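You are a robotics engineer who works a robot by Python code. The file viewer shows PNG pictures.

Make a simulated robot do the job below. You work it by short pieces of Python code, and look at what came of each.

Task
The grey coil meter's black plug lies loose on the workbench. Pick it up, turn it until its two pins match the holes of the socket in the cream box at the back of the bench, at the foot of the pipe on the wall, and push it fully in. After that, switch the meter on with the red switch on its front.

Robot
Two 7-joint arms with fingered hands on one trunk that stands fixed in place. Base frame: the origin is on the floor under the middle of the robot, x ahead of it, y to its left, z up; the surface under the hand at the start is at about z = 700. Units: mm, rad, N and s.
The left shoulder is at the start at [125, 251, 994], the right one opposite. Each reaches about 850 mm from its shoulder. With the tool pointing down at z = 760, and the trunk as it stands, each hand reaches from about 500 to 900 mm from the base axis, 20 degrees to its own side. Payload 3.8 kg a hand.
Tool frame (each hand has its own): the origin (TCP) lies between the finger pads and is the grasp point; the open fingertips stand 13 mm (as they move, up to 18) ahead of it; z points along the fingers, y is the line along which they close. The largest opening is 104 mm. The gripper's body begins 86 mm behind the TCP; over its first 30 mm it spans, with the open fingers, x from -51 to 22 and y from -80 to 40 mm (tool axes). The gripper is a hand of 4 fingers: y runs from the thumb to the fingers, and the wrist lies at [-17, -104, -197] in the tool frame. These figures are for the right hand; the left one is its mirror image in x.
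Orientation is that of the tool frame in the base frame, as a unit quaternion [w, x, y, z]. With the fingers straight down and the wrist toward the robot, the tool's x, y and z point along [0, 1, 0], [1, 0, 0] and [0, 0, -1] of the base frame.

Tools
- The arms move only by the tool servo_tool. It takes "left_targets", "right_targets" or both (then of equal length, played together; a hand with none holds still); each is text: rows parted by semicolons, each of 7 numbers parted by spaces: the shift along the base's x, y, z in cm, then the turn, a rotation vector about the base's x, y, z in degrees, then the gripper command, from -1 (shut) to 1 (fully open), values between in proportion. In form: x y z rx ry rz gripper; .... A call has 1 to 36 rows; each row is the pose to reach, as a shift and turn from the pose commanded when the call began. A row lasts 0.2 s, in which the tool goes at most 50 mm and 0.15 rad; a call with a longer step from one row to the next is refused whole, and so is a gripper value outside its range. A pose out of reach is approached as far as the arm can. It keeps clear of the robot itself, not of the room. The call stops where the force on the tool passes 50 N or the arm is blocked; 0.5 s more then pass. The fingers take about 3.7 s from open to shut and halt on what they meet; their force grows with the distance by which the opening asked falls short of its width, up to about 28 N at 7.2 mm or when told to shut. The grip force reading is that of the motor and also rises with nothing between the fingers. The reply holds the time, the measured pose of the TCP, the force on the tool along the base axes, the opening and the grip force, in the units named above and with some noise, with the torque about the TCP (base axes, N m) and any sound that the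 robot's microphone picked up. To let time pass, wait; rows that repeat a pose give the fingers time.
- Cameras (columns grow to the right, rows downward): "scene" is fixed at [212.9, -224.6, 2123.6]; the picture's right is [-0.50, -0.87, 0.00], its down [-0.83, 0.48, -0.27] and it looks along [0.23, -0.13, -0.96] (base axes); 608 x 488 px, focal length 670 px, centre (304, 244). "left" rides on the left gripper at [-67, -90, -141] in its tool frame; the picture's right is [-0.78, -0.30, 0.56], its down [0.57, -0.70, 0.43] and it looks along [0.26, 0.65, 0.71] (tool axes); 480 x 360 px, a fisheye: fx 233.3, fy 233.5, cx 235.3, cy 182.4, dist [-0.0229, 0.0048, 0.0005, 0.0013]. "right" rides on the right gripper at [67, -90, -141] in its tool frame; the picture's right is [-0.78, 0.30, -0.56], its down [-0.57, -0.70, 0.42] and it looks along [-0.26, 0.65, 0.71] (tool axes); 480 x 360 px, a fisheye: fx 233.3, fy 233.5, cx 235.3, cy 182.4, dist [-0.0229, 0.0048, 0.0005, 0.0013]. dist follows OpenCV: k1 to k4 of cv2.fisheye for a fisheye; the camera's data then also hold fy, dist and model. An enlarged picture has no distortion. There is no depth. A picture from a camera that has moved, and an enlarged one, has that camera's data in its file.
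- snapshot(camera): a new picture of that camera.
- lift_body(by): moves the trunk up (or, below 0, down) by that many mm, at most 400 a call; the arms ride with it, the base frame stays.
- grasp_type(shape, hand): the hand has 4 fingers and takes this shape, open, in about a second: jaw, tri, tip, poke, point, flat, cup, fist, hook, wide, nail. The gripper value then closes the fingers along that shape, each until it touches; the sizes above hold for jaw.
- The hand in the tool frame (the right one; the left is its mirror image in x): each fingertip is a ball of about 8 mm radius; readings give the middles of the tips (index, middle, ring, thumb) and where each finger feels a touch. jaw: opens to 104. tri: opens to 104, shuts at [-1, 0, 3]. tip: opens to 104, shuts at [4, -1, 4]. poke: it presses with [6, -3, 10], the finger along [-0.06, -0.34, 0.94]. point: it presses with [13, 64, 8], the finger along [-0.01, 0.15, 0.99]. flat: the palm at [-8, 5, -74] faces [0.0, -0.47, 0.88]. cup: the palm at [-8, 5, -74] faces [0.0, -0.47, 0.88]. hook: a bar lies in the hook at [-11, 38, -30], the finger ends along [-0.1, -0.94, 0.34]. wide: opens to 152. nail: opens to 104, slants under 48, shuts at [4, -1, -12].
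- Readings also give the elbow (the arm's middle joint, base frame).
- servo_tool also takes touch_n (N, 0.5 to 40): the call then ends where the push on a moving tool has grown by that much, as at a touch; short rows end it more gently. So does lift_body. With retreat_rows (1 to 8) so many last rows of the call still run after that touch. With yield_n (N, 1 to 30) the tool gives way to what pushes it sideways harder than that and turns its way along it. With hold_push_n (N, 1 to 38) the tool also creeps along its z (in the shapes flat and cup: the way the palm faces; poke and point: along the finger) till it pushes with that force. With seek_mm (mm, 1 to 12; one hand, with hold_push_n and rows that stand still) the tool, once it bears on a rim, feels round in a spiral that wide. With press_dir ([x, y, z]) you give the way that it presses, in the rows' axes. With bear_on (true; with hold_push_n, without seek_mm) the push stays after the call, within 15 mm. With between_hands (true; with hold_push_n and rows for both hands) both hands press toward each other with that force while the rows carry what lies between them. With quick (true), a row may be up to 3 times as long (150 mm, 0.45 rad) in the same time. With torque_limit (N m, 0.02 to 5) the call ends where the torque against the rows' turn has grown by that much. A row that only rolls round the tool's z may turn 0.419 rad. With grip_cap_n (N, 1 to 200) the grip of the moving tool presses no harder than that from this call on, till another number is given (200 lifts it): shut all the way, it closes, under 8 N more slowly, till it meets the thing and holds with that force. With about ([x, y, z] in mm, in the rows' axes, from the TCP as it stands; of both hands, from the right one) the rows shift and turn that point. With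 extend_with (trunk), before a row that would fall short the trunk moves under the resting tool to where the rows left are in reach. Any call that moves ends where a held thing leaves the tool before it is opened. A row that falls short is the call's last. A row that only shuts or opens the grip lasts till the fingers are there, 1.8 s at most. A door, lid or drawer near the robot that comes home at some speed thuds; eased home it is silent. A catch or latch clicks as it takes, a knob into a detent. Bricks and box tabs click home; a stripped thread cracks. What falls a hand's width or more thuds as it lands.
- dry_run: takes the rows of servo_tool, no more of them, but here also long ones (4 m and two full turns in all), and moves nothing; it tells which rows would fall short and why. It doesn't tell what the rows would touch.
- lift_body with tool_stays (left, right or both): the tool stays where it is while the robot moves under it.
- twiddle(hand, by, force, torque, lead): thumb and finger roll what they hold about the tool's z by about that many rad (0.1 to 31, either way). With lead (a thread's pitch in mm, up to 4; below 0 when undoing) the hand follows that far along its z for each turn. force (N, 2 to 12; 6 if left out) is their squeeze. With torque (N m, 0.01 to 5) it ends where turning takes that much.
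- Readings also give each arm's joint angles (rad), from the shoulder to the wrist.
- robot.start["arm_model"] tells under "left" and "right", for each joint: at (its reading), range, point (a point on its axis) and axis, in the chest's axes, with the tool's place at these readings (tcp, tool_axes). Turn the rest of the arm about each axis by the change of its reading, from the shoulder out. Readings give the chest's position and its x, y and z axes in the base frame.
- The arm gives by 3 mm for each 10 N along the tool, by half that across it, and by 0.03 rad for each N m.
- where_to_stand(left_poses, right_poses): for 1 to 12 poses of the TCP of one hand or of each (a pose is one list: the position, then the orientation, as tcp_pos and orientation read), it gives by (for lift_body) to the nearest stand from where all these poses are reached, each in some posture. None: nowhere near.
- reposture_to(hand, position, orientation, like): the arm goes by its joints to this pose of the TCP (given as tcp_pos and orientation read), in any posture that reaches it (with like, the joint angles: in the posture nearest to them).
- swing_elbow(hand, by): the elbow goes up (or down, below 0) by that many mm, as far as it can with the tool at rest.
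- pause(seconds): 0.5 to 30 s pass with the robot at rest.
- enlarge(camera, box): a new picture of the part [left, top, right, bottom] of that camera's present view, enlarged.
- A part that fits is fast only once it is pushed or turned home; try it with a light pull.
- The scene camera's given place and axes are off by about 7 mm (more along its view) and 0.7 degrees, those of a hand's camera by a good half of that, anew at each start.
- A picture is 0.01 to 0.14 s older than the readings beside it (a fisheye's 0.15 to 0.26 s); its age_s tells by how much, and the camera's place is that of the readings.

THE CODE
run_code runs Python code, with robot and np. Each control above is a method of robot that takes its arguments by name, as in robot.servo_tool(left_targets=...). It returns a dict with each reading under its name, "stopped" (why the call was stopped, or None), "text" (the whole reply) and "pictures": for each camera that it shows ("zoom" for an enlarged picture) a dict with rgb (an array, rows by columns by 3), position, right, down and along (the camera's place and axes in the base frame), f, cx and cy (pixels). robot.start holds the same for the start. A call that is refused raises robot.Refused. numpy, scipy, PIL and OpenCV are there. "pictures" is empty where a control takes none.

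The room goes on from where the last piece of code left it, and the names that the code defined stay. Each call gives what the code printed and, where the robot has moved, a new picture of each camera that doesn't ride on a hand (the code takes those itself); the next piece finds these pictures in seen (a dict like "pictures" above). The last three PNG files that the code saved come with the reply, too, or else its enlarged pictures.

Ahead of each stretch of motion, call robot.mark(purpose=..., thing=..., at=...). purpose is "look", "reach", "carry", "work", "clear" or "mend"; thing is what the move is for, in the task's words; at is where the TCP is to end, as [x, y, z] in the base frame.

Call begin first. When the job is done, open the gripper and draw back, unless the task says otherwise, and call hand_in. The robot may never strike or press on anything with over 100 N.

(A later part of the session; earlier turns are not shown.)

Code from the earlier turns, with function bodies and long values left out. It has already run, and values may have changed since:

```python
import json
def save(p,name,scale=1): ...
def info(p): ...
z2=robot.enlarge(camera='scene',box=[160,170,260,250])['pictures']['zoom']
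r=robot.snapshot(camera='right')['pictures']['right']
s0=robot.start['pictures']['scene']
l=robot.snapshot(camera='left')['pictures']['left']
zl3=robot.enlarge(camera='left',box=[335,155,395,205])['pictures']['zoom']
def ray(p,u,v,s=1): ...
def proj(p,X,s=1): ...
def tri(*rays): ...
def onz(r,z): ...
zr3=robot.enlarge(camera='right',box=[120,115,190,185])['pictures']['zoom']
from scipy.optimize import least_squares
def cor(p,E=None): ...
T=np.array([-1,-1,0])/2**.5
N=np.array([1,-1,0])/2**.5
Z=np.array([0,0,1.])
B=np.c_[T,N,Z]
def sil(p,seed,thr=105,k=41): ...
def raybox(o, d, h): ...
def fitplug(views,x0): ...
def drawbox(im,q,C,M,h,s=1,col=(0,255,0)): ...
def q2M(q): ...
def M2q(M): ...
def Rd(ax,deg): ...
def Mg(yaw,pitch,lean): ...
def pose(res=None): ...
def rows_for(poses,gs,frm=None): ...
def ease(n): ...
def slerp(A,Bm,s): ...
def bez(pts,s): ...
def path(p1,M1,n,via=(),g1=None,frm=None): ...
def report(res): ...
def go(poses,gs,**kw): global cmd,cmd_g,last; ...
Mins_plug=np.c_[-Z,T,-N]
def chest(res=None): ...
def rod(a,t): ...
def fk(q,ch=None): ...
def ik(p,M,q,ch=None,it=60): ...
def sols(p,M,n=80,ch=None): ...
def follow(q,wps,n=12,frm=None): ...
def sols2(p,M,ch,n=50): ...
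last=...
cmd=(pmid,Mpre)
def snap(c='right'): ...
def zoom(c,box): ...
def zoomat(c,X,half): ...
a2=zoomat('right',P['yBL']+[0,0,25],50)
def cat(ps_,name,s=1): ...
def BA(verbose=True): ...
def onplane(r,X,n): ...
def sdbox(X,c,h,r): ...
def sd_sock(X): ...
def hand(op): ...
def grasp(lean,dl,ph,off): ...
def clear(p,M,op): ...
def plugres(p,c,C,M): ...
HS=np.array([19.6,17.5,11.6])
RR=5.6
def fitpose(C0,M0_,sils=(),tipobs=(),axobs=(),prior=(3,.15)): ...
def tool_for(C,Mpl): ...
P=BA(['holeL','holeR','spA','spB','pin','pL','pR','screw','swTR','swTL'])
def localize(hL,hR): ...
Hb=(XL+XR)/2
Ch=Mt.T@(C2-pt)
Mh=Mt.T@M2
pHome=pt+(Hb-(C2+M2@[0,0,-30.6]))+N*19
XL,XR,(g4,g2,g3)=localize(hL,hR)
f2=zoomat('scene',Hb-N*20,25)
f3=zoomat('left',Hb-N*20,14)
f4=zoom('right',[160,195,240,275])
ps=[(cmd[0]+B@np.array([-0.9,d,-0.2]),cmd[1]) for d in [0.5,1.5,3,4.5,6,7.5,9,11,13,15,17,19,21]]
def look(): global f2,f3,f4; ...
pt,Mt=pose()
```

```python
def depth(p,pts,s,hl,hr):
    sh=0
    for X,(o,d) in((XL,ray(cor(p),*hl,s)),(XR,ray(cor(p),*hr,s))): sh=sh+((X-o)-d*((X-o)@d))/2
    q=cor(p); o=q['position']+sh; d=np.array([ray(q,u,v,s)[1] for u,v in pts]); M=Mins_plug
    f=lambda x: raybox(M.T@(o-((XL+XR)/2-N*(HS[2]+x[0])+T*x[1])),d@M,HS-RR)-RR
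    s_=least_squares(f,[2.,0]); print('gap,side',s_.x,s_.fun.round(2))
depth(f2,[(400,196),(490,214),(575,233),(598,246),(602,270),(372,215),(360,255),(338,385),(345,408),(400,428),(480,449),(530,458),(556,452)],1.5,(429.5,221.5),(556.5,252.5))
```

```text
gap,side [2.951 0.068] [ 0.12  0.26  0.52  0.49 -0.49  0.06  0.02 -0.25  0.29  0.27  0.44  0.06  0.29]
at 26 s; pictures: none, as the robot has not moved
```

```python
FD=np.array([-.06,-.34,.94]);FD/=np.linalg.norm(FD); BALL=np.array([6,-3,10])-8*FD
def Mpoke(yaw,pitch,roll):
    # finger points along +v turned left by yaw and down by pitch; roll 0: tool x up
    a=np.array([1.,0,0]);a-=FD*(a@FD);a/=np.linalg.norm(a); Ft=np.c_[np.cross(FD,a),FD,a]
    return B@Rd('z',yaw)@Rd('x',-pitch)@Rd('y',-roll)@Ft.T
qn=np.array(last['right_joint angles']); Hb=(XL+XR)/2
def desc(p,M): return {k:(B.T@(p+M@np.array(v))).round().tolist() for k,v in dict(cam=[67,-90,-141],wrist=[-17,-104,-197],heel=[-51,-30,-110],cuff=[-17,-45,-120]).items()}
for y,pi,ro in [(10,22,0),(12,22,10),(5,20,0)]:
    M=Mpoke(y,pi,ro); p=Hb-N*31-M@BALL; print(y,pi,ro,desc(p,M)); qq=follow(qn,[(p-N*22,M),(p,M)])
Mk=Mpoke(10,22,0); pk=Hb-N*31-Mk@BALL
SW=B@np.array([-265.7,666.3,756.])
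for y,pi,ro in [(25,25,0),(25,30,20),(30,25,20),(25,35,45),(35,20,0)]:
    M=Mpoke(y,pi,ro); p=SW-N*8-M@BALL; print(y,pi,ro,desc(p,M)); follow(qq,[(p-N*30,M),(p,M)],frm=(pk,Mk))
```

```text
10 22 0 {'cam': [-137.0, 703.0, 886.0], 'wrist': [-157.0, 626.0, 822.0], 'heel': [-66.0, 686.0, 772.0], 'cuff': [-85.0, 689.0, 805.0]}
[ 0.6   0.2  -0.07  1.26 -1.18 -1.65  2.78] 0.001 elbow [ 51. 390. 821.]
[ 0.66  0.22 -0.07  1.15 -1.17 -1.61  2.81] 0.0 elbow [ 43. 405. 832.]
12 22 10 {'cam': [-139.0, 689.0, 864.0], 'wrist': [-140.0, 613.0, 796.0], 'heel': [-50.0, 683.0, 762.0], 'cuff': [-73.0, 683.0, 792.0]}
[ 0.53  0.26 -0.14  1.28 -1.24 -1.59  2.75] 0.001 elbow [ 76. 386. 814.]
[ 0.59  0.27 -0.14  1.18 -1.23 -1.56  2.78] 0.0 elbow [ 68. 401. 824.]
5 20 0 {'cam': [-146.0, 710.0, 884.0], 'wrist': [-172.0, 638.0, 817.0], 'heel': [-77.0, 691.0, 768.0], 'cuff': [-95.0, 695.0, 802.0]}
[ 0.66  0.18 -0.07  1.13 -1.22 -1.7   2.87] 0.001 elbow [ 33. 399. 831.]
[ 0.73  0.2  -0.07  1.02 -1.21 -1.66  2.91] 0.0 elbow [ 24. 414. 845.]
25 25 0 {'cam': [-355.0, 534.0, 851.0], 'wrist': [-352.0, 452.0, 790.0], 'heel': [-279.0, 531.0, 738.0], 'cuff': [-299.0, 531.0, 771.0]}
[ 0.77 -0.23 -0.34  0.82 -1.33 -1.75  2.98] 0.0 elbow [-81. 315. 854.]
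[ 0.81 -0.3  -0.05  0.75 -1.57 -1.59  2.98] 0.01 elbow [-97. 312. 867.]
25 30 20 {'cam': [-358.0, 515.0, 815.0], 'wrist': [-323.0, 440.0, 756.0], 'heel': [-252.0, 532.0, 731.0], 'cuff': [-280.0, 527.0, 756.0]}
[ 0.68 -0.15 -0.48  0.9  -1.44 -1.7   2.73] 0.0 elbow [-50. 317. 832.]
[ 0.74 -0.13 -0.45  0.8  -1.41 -1.66  2.77] 0.0 elbow [-58. 334. 844.]
30 25 20 {'cam': [-342.0, 504.0, 806.0], 'wrist': [-304.0, 436.0, 741.0], 'heel': [-242.0, 536.0, 721.0], 'cuff': [-269.0, 526.0, 747.0]}
[ 0.63 -0.1  -0.52  0.95 -1.47 -1.64  2.81] 0.0 elbow [-31. 317. 821.]
[ 0.69 -0.08 -0.49  0.86 -1.45 -1.6   2.85] 0.0 elbow [-39. 334. 831.]
25 35 45 {'cam': [-335.0, 493.0, 772.0], 'wrist': [-265.0, 434.0, 728.0], 'heel': [-214.0, 541.0, 734.0], 'cuff': [-247.0, 527.0, 747.0]}
[ 0.54  0.03 -0.62  1.11 -1.53 -1.54  2.42] 0.0 elbow [ 13. 328. 805.]
[ 0.6   0.04 -0.6   1.03 -1.51 -1.5   2.46] 0.0 elbow [  6. 343. 813.]
35 20 0 {'cam': [-327.0, 514.0, 844.0], 'wrist': [-314.0, 438.0, 777.0], 'heel': [-258.0, 532.0, 728.0], 'cuff': [-275.0, 526.0, 762.0]}
[ 0.61 -0.14 -0.43  1.06 -1.35 -1.62  2.96] 0.0 elbow [-36. 307. 822.]
[ 0.67 -0.12 -0.4   0.98 -1.32 -1.57  2.98] 0.0 elbow [-43. 325. 831.]
at 26 s; pictures: none, as the robot has not moved
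```

```python
Mk=Mpoke(10,23,0); pk=Hb-N*31.2-Mk@BALL
pb=pk-N*24
robot.mark(purpose='clear',thing='black plug',at=[float(a) for a in pb])
p0,R0=cmd
ps=[(p0-N*2+T*.5,R0),(p0-N*4+T*1,R0),(p0-N*7+T*1.5,R0),(p0-N*13+T*2,R0)]; gs=[-0.3,-0.15,-0.05,-0.02]
for s in (.25,.55,.83,1): ps.append((ps[3][0]+(pb-ps[3][0])*s,slerp(R0,Mk,s))); gs.append(-0.02)
go(ps,gs)
pt,Mt=pose()
if N@(Hb-pt)>48:
    robot.mark(purpose='reach',thing='black plug',at=[float(a) for a in pk])
    last=robot.grasp_type(shape='poke',hand='right'); report(last)
look(); save(snap(),'r.png',2)
```

```text
t 27.7 stopped None uvz [-19.304 784.535 788.9  ] F uvz [ 0.849 -0.141 -0.1  ] Tq [-0.021 -0.021 -0.01 ] open 52.1 grip 0.0
right_tcp_pos: [568.4, -541.1, 788.9]
right_orientation: [0.302, 0.74, -0.333, 0.499]
right_shape: tri
right_fingertips: [[10.3, 32.5, 3.8], [-10.7, 34.7, 4.5], [-30.4, -6.9, -54.4], [0.4, -34.7, 2.9]]
right_joint angles: [0.59, 0.204, -0.058, 1.272, -1.18, -1.634, 2.752]
right_elbow: [239.2, -316.7, 819.2]
right joints allow a turn about the tool's z of: [4.014, -6.283]
trunk travel left (down, up): [-249.0, 507.0]
chest position: [68.7, -0.5, 1101.3]
err to aim [ 0.647  8.672 -1.58 ] [-0.236 -0.016  0.609]
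t 29.3 stopped None uvz [-19.233 784.747 789.   ] F uvz [ 0.566 -1.273  0.3  ] Tq [ 0.028  0.014 -0.03 ] open 0.0 grip 0.1
right_tcp_pos: [568.5, -541.3, 789.0]
right_orientation: [0.302, 0.74, -0.334, 0.499]
right_shape: poke
right_fingertips: [[7.1, 3.0, 4.1], [-11.4, -2.6, -39.8], [-30.5, -6.9, -47.7], [15.2, 0.0, -35.4]]
right_joint angles: [0.592, 0.204, -0.058, 1.271, -1.178, -1.634, 2.751]
right_elbow: [239.2, -316.7, 819.2]
trunk travel left (down, up): [-249.0, 507.0]
chest position: [68.8, -0.5, 1101.3]
[(732, 912, 3), (720, 720, 3)]
at 29 s; pictures: scene, z2.png, z3.png, r.png
```

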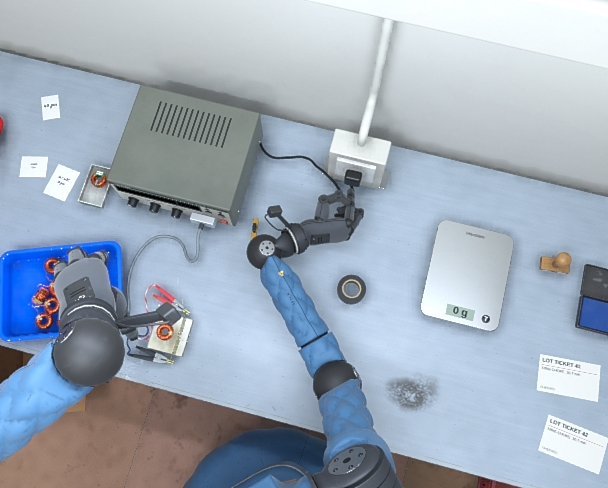

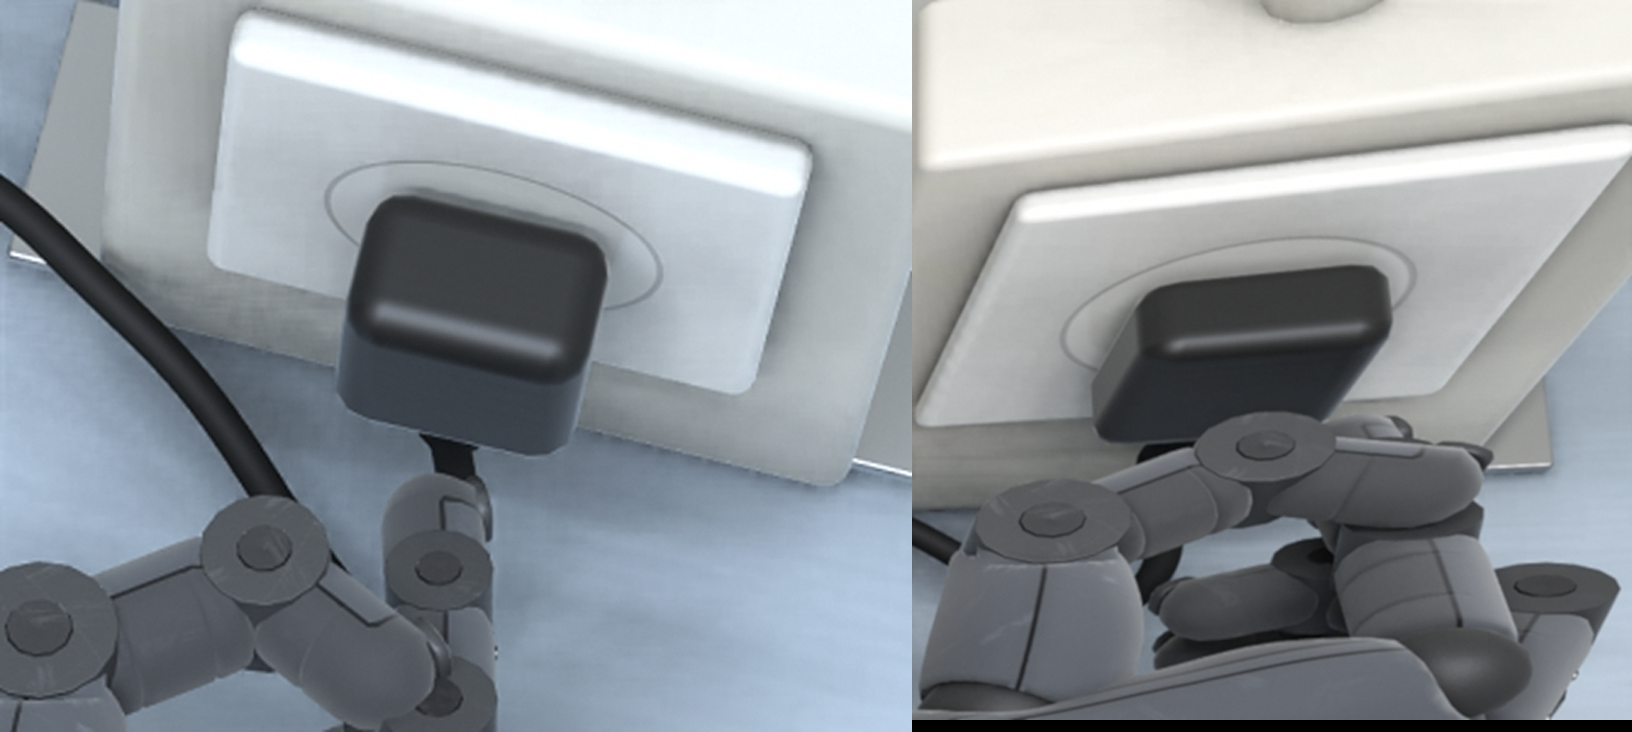

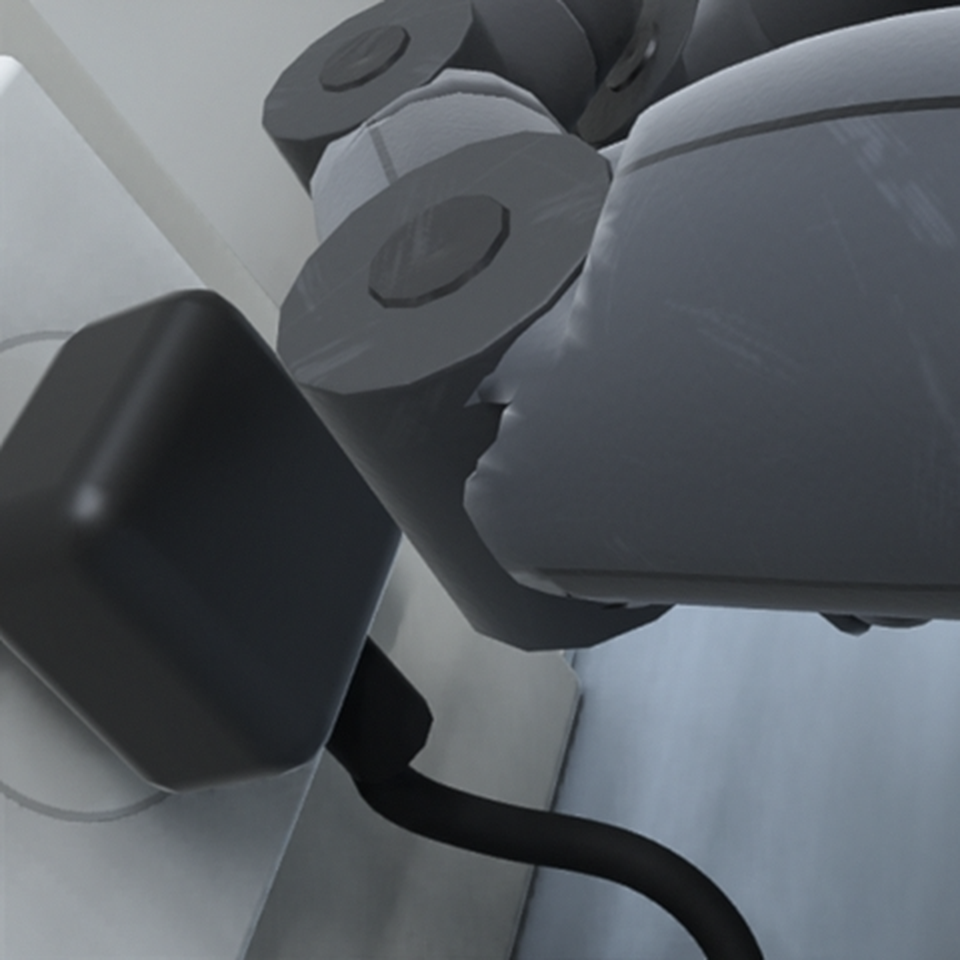

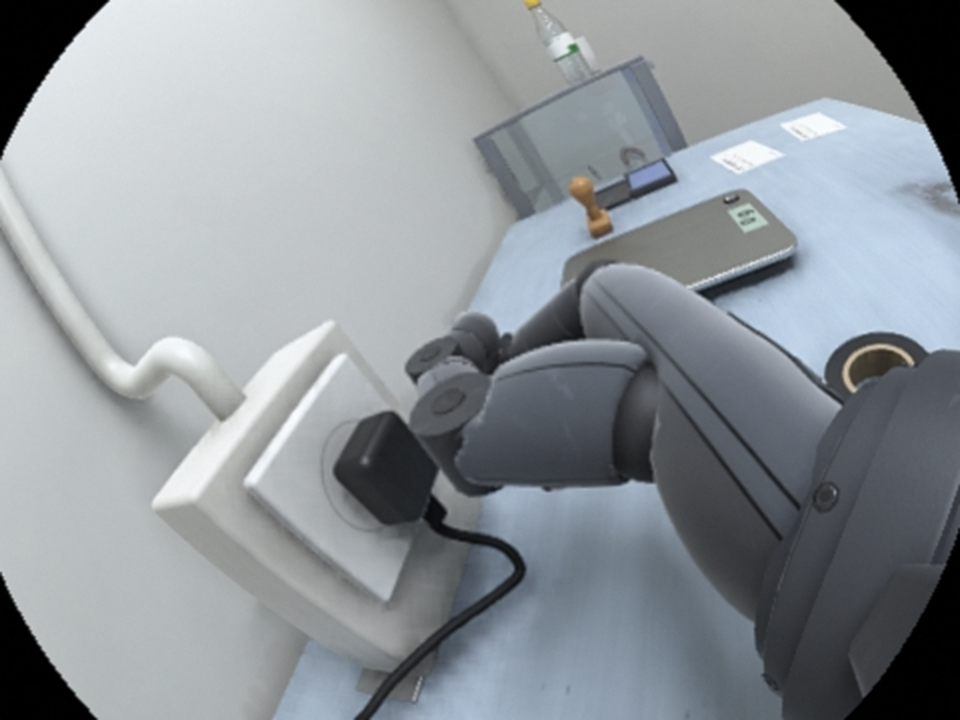

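```python
cmd=pose(); pt,Mt=cmd; cmd_g=-1
BALL=np.array(last['right_fingertips'][0])
TK=[Mt.T@(tri(ray(cor(f2),*a,1.5),ray(cor(f3),*b,1.5))[0]-pt) for a,b in [((264,547),(1263-912,444)),((37,625),(1051-912,518))]]; print('thumb knuckle tops',TK)
pk=Hb-N*(23.2+3+8)-Mt@BALL; print(B.T@(pk-pt))
robot.mark(purpose='work',thing='black plug',at=[float(a) for a in pk+N*3])
ps,gs=path(pk-N*1,Mt,4,g1=-1); go(ps,gs)
go([cmd]*11,[-1]*11,hold_push_n=28,press_dir=[float(a) for a in N])
look()
```

```text
thumb knuckle tops [array([ 52.396,  -4.77 , -49.084]), array([ 49.198, -29.528, -71.656])]
[-4.15  10.857  1.056]
t 30.4 stopped None uvz [-23.052 793.657 790.5  ] F uvz [ 0.424 -0.283  0.1  ] Tq [ 0.021  0.035 -0.01 ] open 0.0 grip 0.0
right_tcp_pos: [577.5, -544.9, 790.5]
right_orientation: [0.302, 0.74, -0.334, 0.499]
right_shape: poke
right_fingertips: [[7.1, 0.5, 3.1], [-10.8, -3.3, -44.7], [-29.9, -6.9, -54.1], [7.4, -3.2, -40.1]]
right_joint angles: [0.625, 0.206, -0.058, 1.22, -1.178, -1.62, 2.765]
right_elbow: [249.5, -315.2, 824.4]
right joints allow a turn about the tool's z of: [4.014, -6.283]
trunk travel left (down, up): [-249.0, 507.0]
chest position: [68.8, -0.5, 1101.3]
err to aim [ 0.331 -0.948  0.444] [0. 0. 0.]
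t 32.8 stopped None uvz [-20.577 797.829 790.5  ] F uvz [  2.616 -28.779   2.7  ] Tq [ 0.233  0.035 -0.14 ] open 0.0 grip 0.0
right_tcp_pos: [578.7, -549.6, 790.5]
right_orientation: [0.306, 0.738, -0.337, 0.498]
right_mean force: [-17.92, 14.65, 1.39]
right_shape: poke
right_fingertips: [[7.1, -0.7, 3.5], [-10.8, -3.3, -44.7], [-29.9, -6.9, -54.1], [7.4, -4.0, -40.4]]
right_touch: [[10.6, 2.3, 10.7], -, -, -]
right_joint angles: [0.651, 0.206, -0.056, 1.169, -1.18, -1.616, 2.786]
right_elbow: [255.7, -315.9, 830.2]
right joints allow a turn about the tool's z of: [4.014, -6.283]
trunk travel left (down, up): [-249.0, 507.0]
chest position: [66.6, 0.5, 1101.7]
heard: snap
err to aim [2.806 3.224 0.444] [ 0.127 -0.154 -0.595]
[(732, 912, 3), (720, 720, 3)]
at 33 s; pictures: scene, z2.png, z3.png
```

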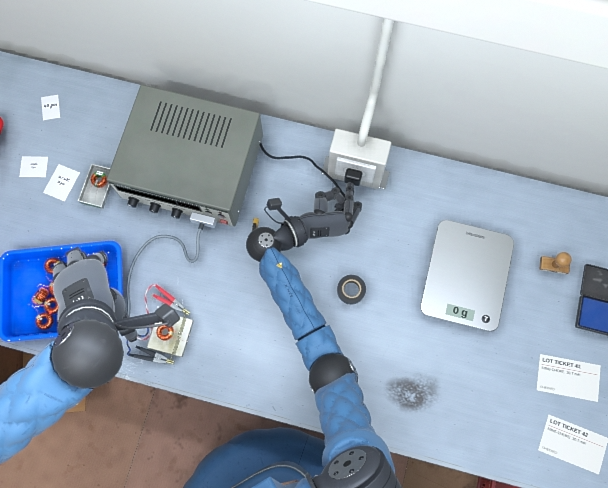

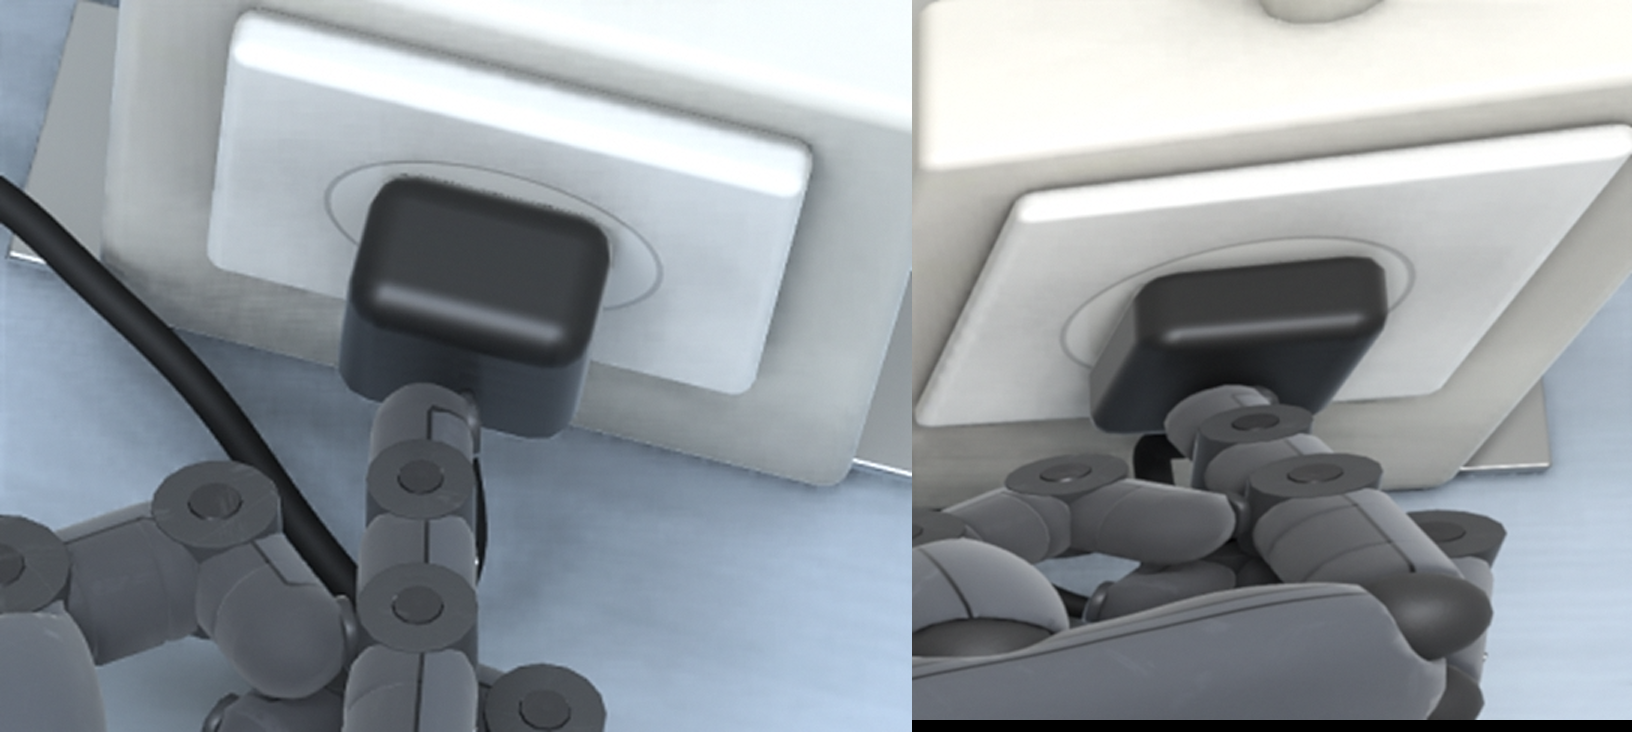

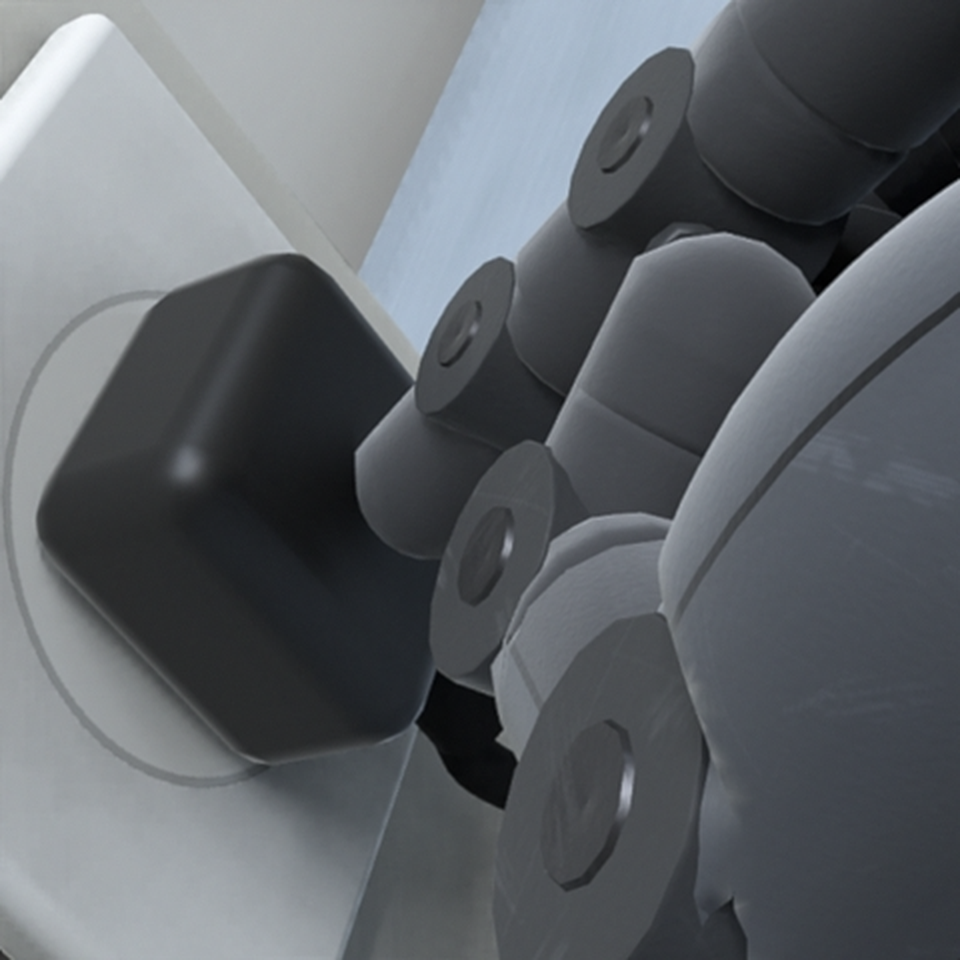

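```python
depth(f2,[(405,176),(495,195),(580,215),(603,227),(609,252),(376,196),(363,238),(340,368),(348,390),(490,431),(535,438),(562,431),(586,385)],1.5,(429.5,221.5),(556.5,252.5))
pt,Mt=pose(); KN={}
for n,obs in {'tDIP':[(f2,215,502,1.5),(f3,1064-912,472,1.5),(f4,486,555,2)],'tPIP':[(f2,-3,567,1.5),(f4,588,803,2)],'iDIP':[(f2,420,477,1.5),(f3,1255-912,421,1.5),(f4,459,333,2)],'iPIP':[(f2,417,605,1.5),(f3,1316-912,473,1.5),(f4,626,133,2)],'mPIP':[(f2,544,710,1.5),(f3,1445-912,530,1.5)]}.items():
    X,e=tri(*[ray(cor(p),u,v,s) for p,u,v,s in obs]); KN[n]=Mt.T@(X-pt); print(n,KN[n],e)
for n in ('swTR','swTL','conn','rled','gled'): print(n,B.T@P[n])
for n,obs in {'swBR':[(z2,409,333,1),(zl3,550,534,2),(zr3,353,504,2),(a2,141,287,2)],'swTRback':[(z2,408,310,1),(zl3,546,485,2),(zr3,384,447,2),(a2,178,226,2)],'clear':[(z2,372,282,1),(zl3,483,434,2),(zr3,404,340,2),(a2,147,70,2)],'I':[(z2,387,291,1),(zl3,505,464,2),(zr3,393,404,2),(a2,167,155,2)],'panelBR':[(z2,443,342,1),(zl3,607,557,2),(zr3,358,581,2),(a2,193,373,2)]}.items():
    X,e=tri(*[ray(cor(p),u,v,s) for p,u,v,s in obs]); P[n]=X; print(n,B.T@X,e)
w1=zoomat('scene',P['swTR'],25); w2=zoomat('left',P['swTR'],14); cat([w1,w2],'z1.png',1.5)
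```

```text
gap,side [-0.118  0.037] [ 0.2   0.21  0.33  0.47 -0.2   0.15  0.2   0.21  0.6   0.43 -0.06  0.19  0.72]
tDIP [ 13.626 -22.79  -27.455] [0.3, 1.2, 1.1]
tPIP [ 12.655 -45.782 -51.348] [0.4, 0.4]
iDIP [ 16.624   2.653 -12.844] [0.3, 1.1, 1.2]
iPIP [ 18.953  11.788 -36.714] [0.4, 1.0, 1.3]
mPIP [  0.797  31.042 -31.707] [0.3, 0.3]
swTR [-258.968  666.221  759.936]
swTL [-272.465  666.478  758.765]
conn [-285.922  656.933  757.767]
rled [-267.944  672.592  807.293]
gled [-295.817  672.482  807.537]
swBR [-259.523  670.498  737.67 ] [1.0, 0.1, 0.3, 0.8]
swTRback [-258.23   671.284  761.917] [0.3, 0.4, 0.5, 0.6]
clear [-268.022  670.972  786.628] [0.2, 0.3, 0.4, 0.4]
I [-266.265  674.07   766.048] [0.9, 0.3, 0.6, 0.4]
panelBR [-250.37   673.92   720.568] [0.1, 0.2, 0.1, 0.2]
[(732, 912, 3), (720, 720, 3)]
at 33 s; pictures: z1.png
```

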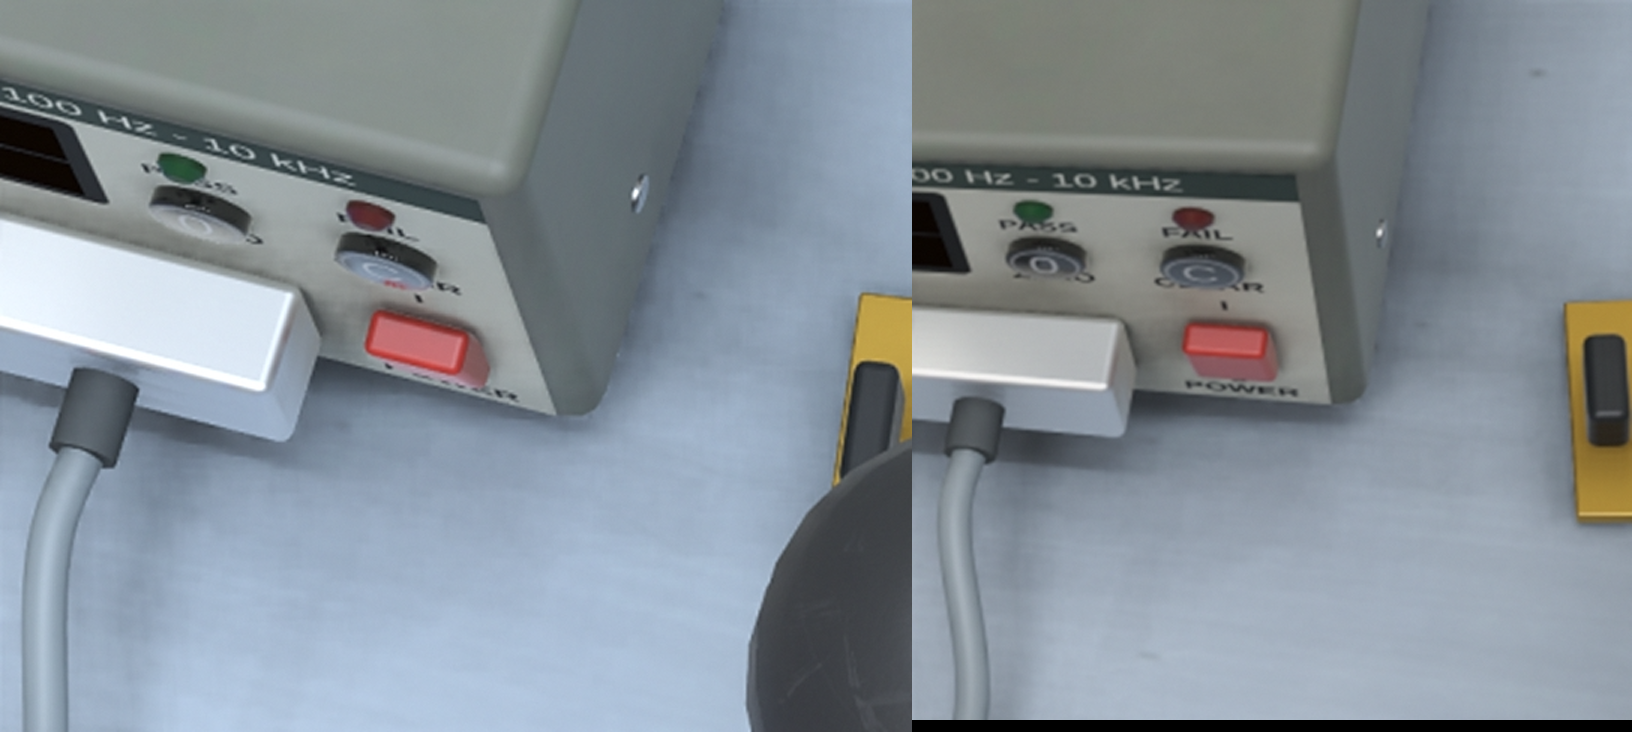

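```python
BALL=np.array([7.1,0.3,3.2]); qn=np.array(last['right_joint angles'])
cmd=(pt+N*8,Mt)   # the aim still lies about 8 mm deeper than the loaded tool
SWb=B@np.array([-265.6,666.3-8,756.5])
def plan(y,pi,ro,n=14):
    M=Mpoke(y,pi,ro); p=SWb-N*16-M@BALL
    ps,gs=path(p,M,n,via=[B@np.array([-20,690,805.]),B@np.array([-190,575,790.])],g1=-1)
    q=qn; worst=[]
    for P_,M_ in ps+[(p+N*22,M)]:
        q,e=ik(P_,M_,q); pts=fk(q)[2]
        X=np.array([P_+M_@np.array(v) for v in [BALL,[4,-23,-27],[2,-46,-51],[67,-90,-141],[-17,-104,-197],[-17,-45,-120],[-35,-10,-95],[-33,20,-42]]]+[pts[3],(pts[3]+pts[5])/2])@B; R=np.array([8,13,16,30,52,45,18,13,60,50])
        worst.append(np.r_[sdbox(X,[-370,786,766],[128,114,68],5)-R,X[:,2]-R-702,e])
    w=np.array(worst); print((y,pi,ro),q.round(2),'e',w[:,-1].max().round(3),'\n  meter',w[:,:10].min(0).round(),'\n  bench',w[:,10:20].min(0).round(),'elbow',X[8].round(),'wrist',X[4].round())
    return ps,gs,p,M
for a in [(25,42,10),(30,40,10),(30,45,15),(35,38,5)]: plan(*a)
ps,gs,psw,Msw=plan(30,40,10)
print(robot.dry_run(right_targets=rows_for(ps+[(psw+N*22,Msw)],gs+[-1]))['text'])
```

```text
(25, 42, 10) [ 0.8  -0.17 -0.34  0.88 -1.26 -1.7   2.57] e 0.0 
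  meter [ -0.  27.  51.  83.  46.  89.  95.  49. 317. 193.] 
  bench [ 46.  48.  49. 119.  58.  43.  54.  42.  33.  63.] elbow [-75. 337. 856.] wrist [-344.  458.  812.]
(30, 40, 10) [ 0.72 -0.12 -0.38  1.01 -1.26 -1.64  2.54] e 0.0 
  meter [ -0.  29.  55.  85.  46.  92.  94.  47. 330. 194.] 
  bench [ 46.  47.  47. 117.  52.  39.  50.  40.  30.  60.] elbow [-52. 333. 838.] wrist [-325.  451.  806.]
(30, 45, 15) [ 0.69 -0.1  -0.4   1.07 -1.24 -1.62  2.39] e 0.0 
  meter [ -0.  30.  56.  84.  46.  91.  92.  46. 332. 194.] 
  bench [ 46.  47.  47. 113.  56.  43.  57.  46.  29.  59.] elbow [-43. 334. 833.] wrist [-317.  450.  810.]
(35, 38, 5) [ 0.68 -0.11 -0.38  1.1  -1.22 -1.6   2.55] e 0.0 
  meter [ -0.  30.  56.  88.  46.  92.  93.  47. 332. 194.] 
  bench [ 46.  48.  50. 124.  58.  41.  49.  37.  28.  61.] elbow [-41. 330. 830.] wrist [-314.  450.  812.]
(30, 40, 10) [ 0.72 -0.12 -0.38  1.01 -1.26 -1.64  2.54] e 0.0 
  meter [ -0.  29.  55.  85.  46.  92.  94.  47. 330. 194.] 
  bench [ 46.  47.  47. 117.  52.  39.  50.  40.  30.  60.] elbow [-52. 333. 838.] wrist [-325.  451.  806.]
every row is in reach
right fingertips at the last pose, as now bent (base frame): [[663.0, -282.0, 755.0], [619.0, -256.0, 765.0], [603.0, -248.0, 754.0], [634.0, -257.0, 777.0]]
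at 33 s; pictures: scene
```

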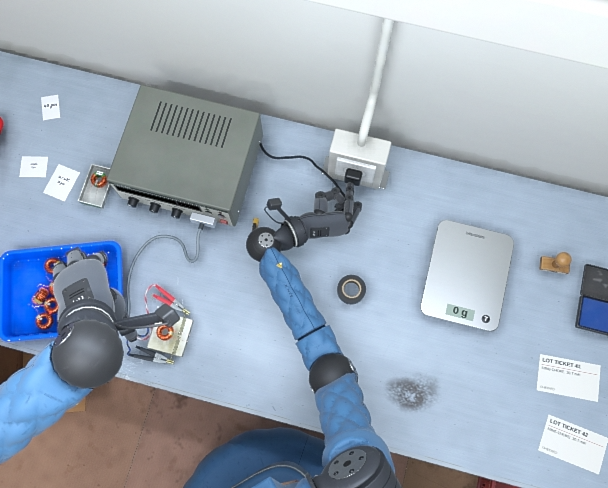

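```python
import re
print('coil',[B.T@tri(ray(cor(s0),165,331),ray(cor(r),95,272,2),ray(cor(l),664,539,2))[0]],'clip',B.T@tri(ray(cor(s0),157,288),ray(cor(r),158,243,2),ray(cor(l),652,473,2))[0])
def synccmd():
    global cmd
    t=robot.dry_run(right_targets='0 0 0 0 0 0 -1')['text']; ft=np.array(json.loads(re.search(r'\(base frame\): (\[\[.*\]\])',t).group(1)))
    pt,Mt=pose(); d=(ft-(pt+np.array(last['right_fingertips'])@Mt.T)).mean(0); print('aim offset',B.T@d); cmd=(pt+d,Mt)
synccmd()
for a in [(30,45,0),(30,45,5),(30,42,0)]: plan(*a)
```

```text
coil [array([-320.209,  415.472,  737.213])] clip [-366.518  501.221  729.645]
aim offset [-1.952 11.931 -0.893]
(30, 45, 0) [ 0.8  -0.18 -0.28  0.96 -1.17 -1.71  2.52] e 0.0 
  meter [ -0.  26.  48.  85.  43.  84.  93.  50. 316. 189.] 
  bench [ 46.  53.  58. 139.  71.  58.  64.  44.  34.  69.] elbow [-77. 337. 858.] wrist [-344.  468.  840.]
(30, 45, 5) [ 0.77 -0.15 -0.32  1.   -1.2  -1.69  2.48] e 0.0 
  meter [ -0.  27.  51.  84.  43.  87.  93.  49. 322. 190.] 
  bench [ 46.  51.  54. 131.  71.  53.  61.  44.  33.  67.] elbow [-66. 336. 849.] wrist [-336.  461.  830.]
(30, 42, 0) [ 0.79 -0.18 -0.29  0.96 -1.19 -1.7   2.57] e 0.0 
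  meter [ -0.  26.  49.  85.  43.  86.  94.  50. 319. 189.] 
  bench [ 46.  52.  56. 137.  71.  53.  59.  41.  34.  68.] elbow [-74. 336. 855.] wrist [-342.  465.  833.]
at 33 s; pictures: scene
```

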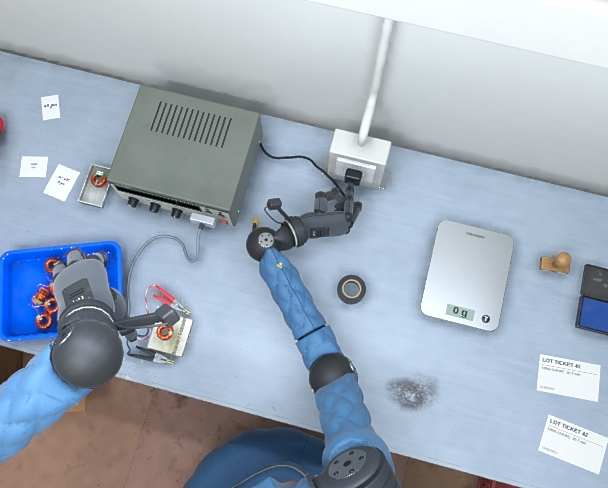

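```python
ps,gs,psw,Msw=plan(30,45,0,n=15)
robot.mark(purpose='reach',thing='red switch',at=[float(a) for a in psw])
go(ps,gs)
def looksw():
    global w1,w2,w3
    w1=zoomat('scene',P['swTR'],25); w2=zoomat('left',P['swTR'],14); cat([w1,w2],'z1.png',1.5)
    w3=zoom('right',[170,160,290,280]); save(w3,'z3.png',2)
    pt,Mt=pose(); print('ball',B.T@(pt+Mt@np.array(last['right_fingertips'][0])))
looksw()
f2=zoomat('scene',Hb-N*20,25); save(f2,'z2.png',1.5)
```

```text
(30, 45, 0) [ 0.8  -0.18 -0.28  0.96 -1.17 -1.71  2.52] e 0.001 
  meter [ -0.  26.  48.  85.  42.  84.  93.  50. 316. 189.] 
  bench [ 46.  53.  58. 139.  71.  58.  64.  44.  34.  69.] elbow [-77. 337. 858.] wrist [-344.  468.  840.]
t 36.2 stopped None uvz [-264.175  635.972  754.   ] F uvz [ 0.424  0.    -0.1  ] Tq [-0.028  0.042 -0.03 ] open 0.0 grip 0.1
right_tcp_pos: [636.5, -262.9, 754.0]
right_orientation: [0.205, 0.882, -0.184, 0.382]
right_shape: poke
right_fingertips: [[8.1, 0.1, 3.1], [-10.8, -3.3, -44.7], [-29.9, -6.9, -54.1], [7.2, -3.1, -40.0]]
right_joint angles: [0.822, -0.03, -0.637, 1.063, -0.843, -1.923, 2.597]
right_elbow: [297.2, -220.2, 854.1]
right joints allow a turn about the tool's z of: [0.698, -6.283]
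trunk travel left (down, up): [-249.0, 507.0]
chest position: [67.9, 0.1, 1101.8]
err to aim [-0.831  0.32   0.883] [-0.028  0.27   0.579]
[(732, 912, 3), (720, 720, 3)]
ball [-266.997  643.041  758.159]
at 36 s; pictures: scene, z1.png, z3.png, z2.png
```

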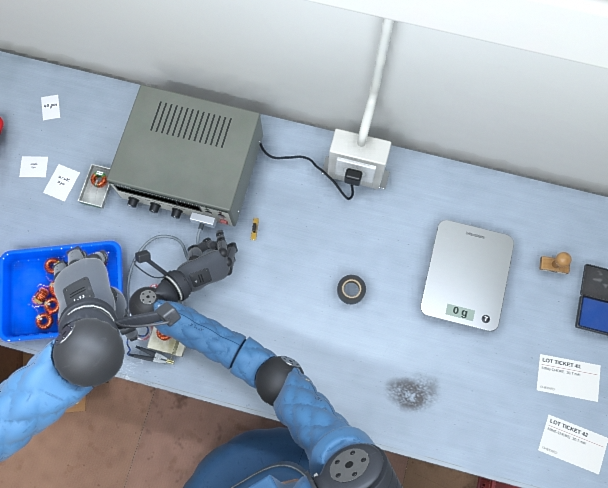

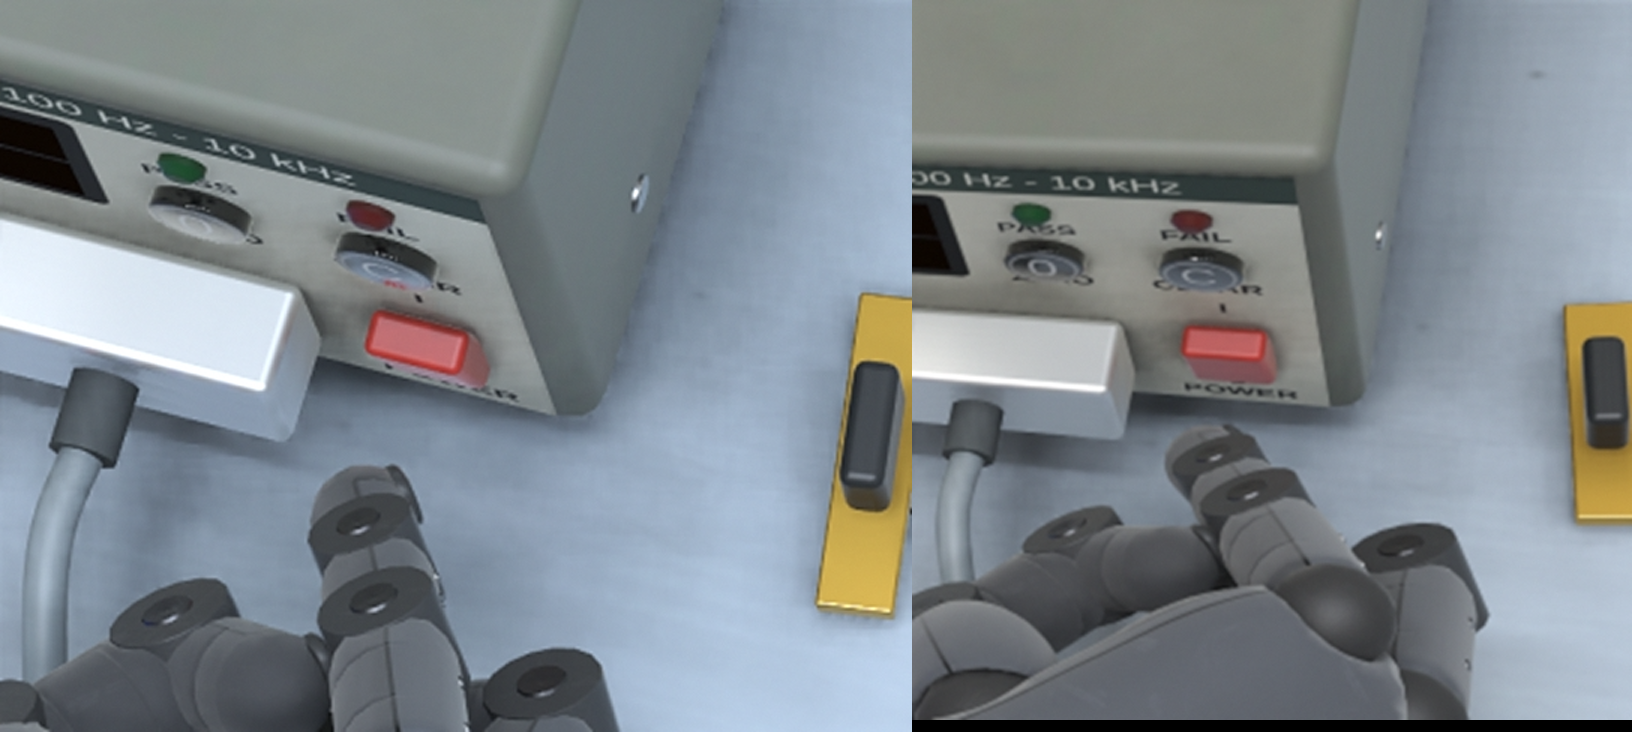

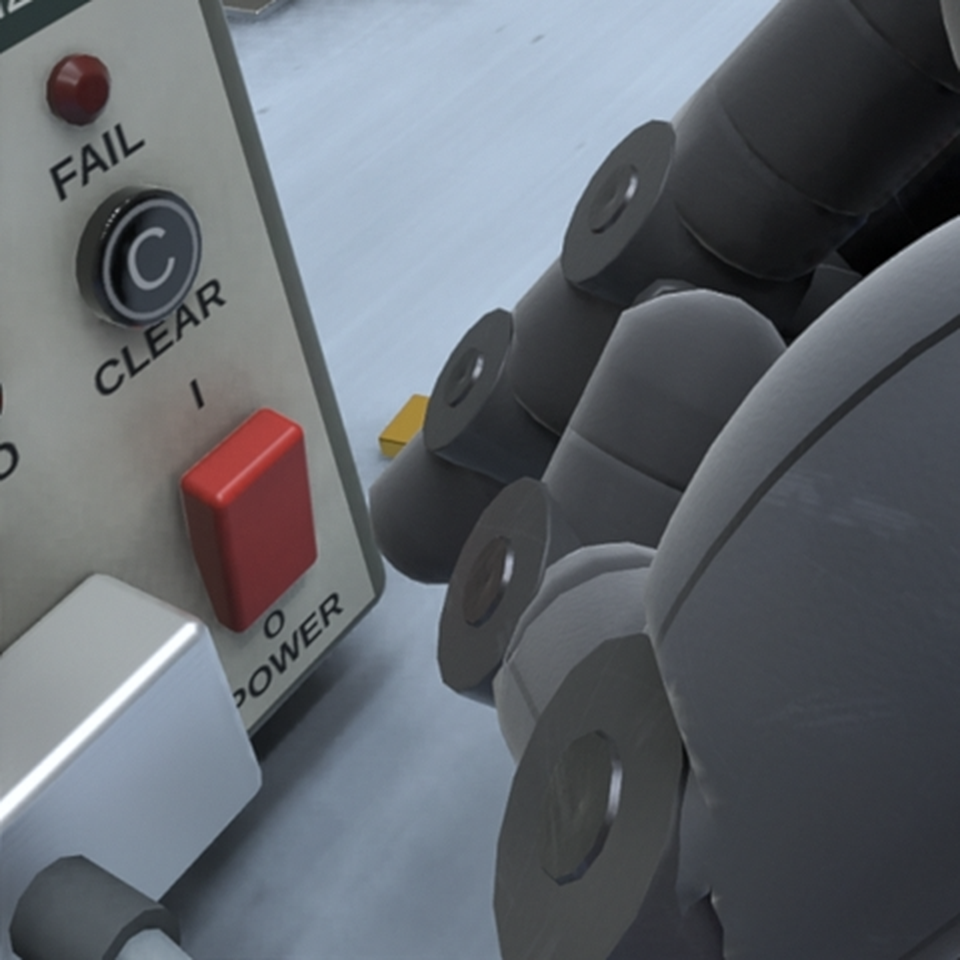

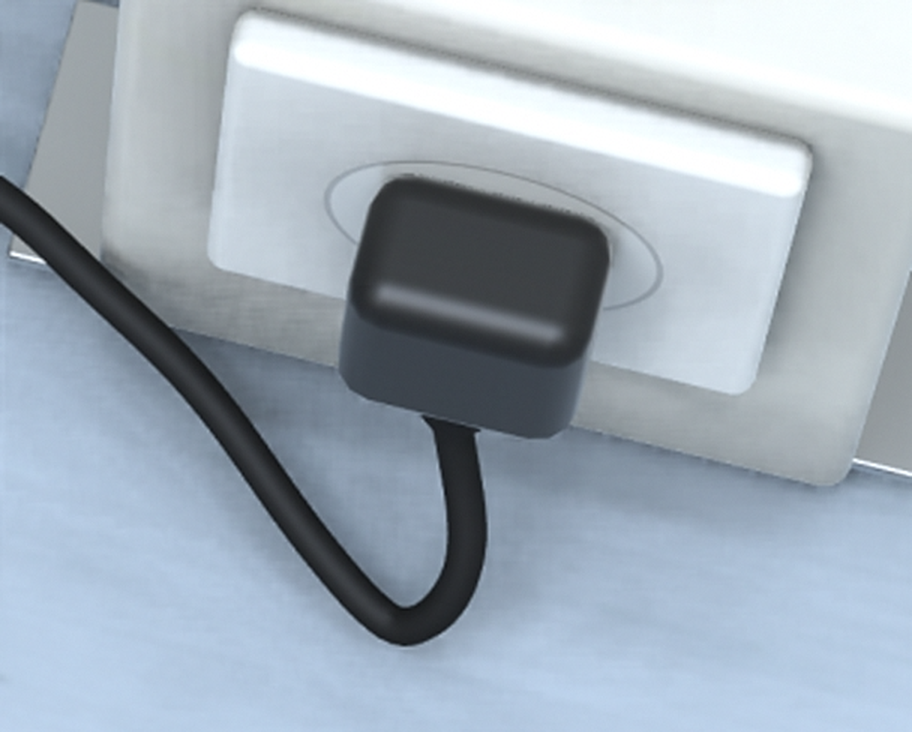

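```python
Q={}
for n,obs in {'ball':[(w1,362,516,1.5),(w2,1204-912,459,1.5),(w3,430,525,2)],'TL':[(w1,370,349,1.5),(w2,1186-912,357,1.5),(w3,220,497,2)],'TR':[(w1,458,370,1.5),(w2,1262-912,358,1.5),(w3,297,430,2)],'BR':[(w1,480,386,1.5),(w2,1272-912,381,1.5),(w3,315,556,2)],'conn':[(w1,262,387,1.5),(w2,1105-912,389,1.5),(w3,192,627,2)]}.items():
    Q[n],e=tri(*[ray(cor(p),u,v,s) for p,u,v,s in obs]); print(n,B.T@Q[n],e)
print(robot.dry_run(right_targets=rows_for([(cmd[0]+N*26,cmd[1])],[-1]))['text'])
```

```text
ball [-266.598  642.597  756.922] [0.6, 0.9, 0.4]
TL [-273.096  666.887  756.627] [0.2, 0.3, 0.5]
TR [-259.831  667.667  755.862] [0.5, 0.3, 0.3]
BR [-260.098  671.841  734.509] [0.5, 0.6, 0.1]
conn [-287.182  658.475  753.841] [0.6, 0.5, 0.3]
every row is in reach
right fingertips at the last pose, as now bent (base frame): [[661.0, -284.0, 757.0], [622.0, -255.0, 772.0], [606.0, -243.0, 763.0], [637.0, -260.0, 783.0]]
at 36 s; pictures: scene
```

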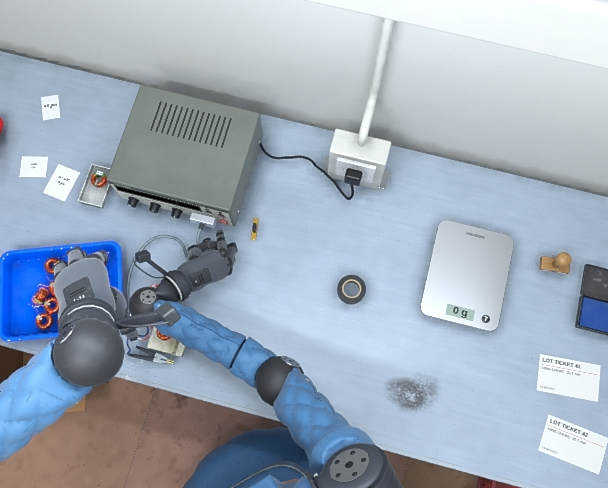

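```python
robot.mark(purpose='work',thing='red switch',at=[float(a) for a in cmd[0]+N*21-Z*3.2])
ds=[(4,-1.5),(9,-2.8),(13,-3.2),(16,-3.2),(18,-3.2),(20,-3.2),(21.5,-3.2),(23,-3.2),(24.5,-3.2),(26,-3.2),(21,-3.2),(12,-2),(4,0)]
ps=[(cmd[0]+N*d+Z*z,cmd[1]) for d,z in ds]
go(ps,[-1]*len(ps),touch_n=8,retreat_rows=3)
looksw()
m1=zoom('left',[280,150,385,200]); save(m1,'z2.png',2)
```

```text
t 39.8 stopped None uvz [-265.306  634.84   754.8  ] F uvz [ 0.071 -0.071  0.3  ] Tq [0.014 0.014 0.03 ] open 0.0 grip 0.1
right_tcp_pos: [636.5, -261.3, 754.8]
right_orientation: [0.205, 0.882, -0.184, 0.382]
right_shape: poke
right_fingertips: [[8.1, 0.1, 3.1], [-10.8, -3.3, -44.7], [-29.9, -6.9, -54.1], [7.2, -3.1, -40.0]]
right_joint angles: [0.827, -0.021, -0.661, 1.072, -0.82, -1.939, 2.604]
right_elbow: [300.6, -223.6, 854.5]
right joints allow a turn about the tool's z of: [0.698, -6.283]
a touch in row 10; it went on from row 11
trunk travel left (down, up): [-249.0, 507.0]
chest position: [68.1, 0.1, 1101.4]
heard: click
err to aim [-1.962 -4.811  1.683] [-0.028  0.27   0.579]
[(732, 912, 3), (720, 720, 3)]
ball [-268.129  641.909  758.959]
at 40 s; pictures: scene, z1.png, z3.png, z2.png
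```

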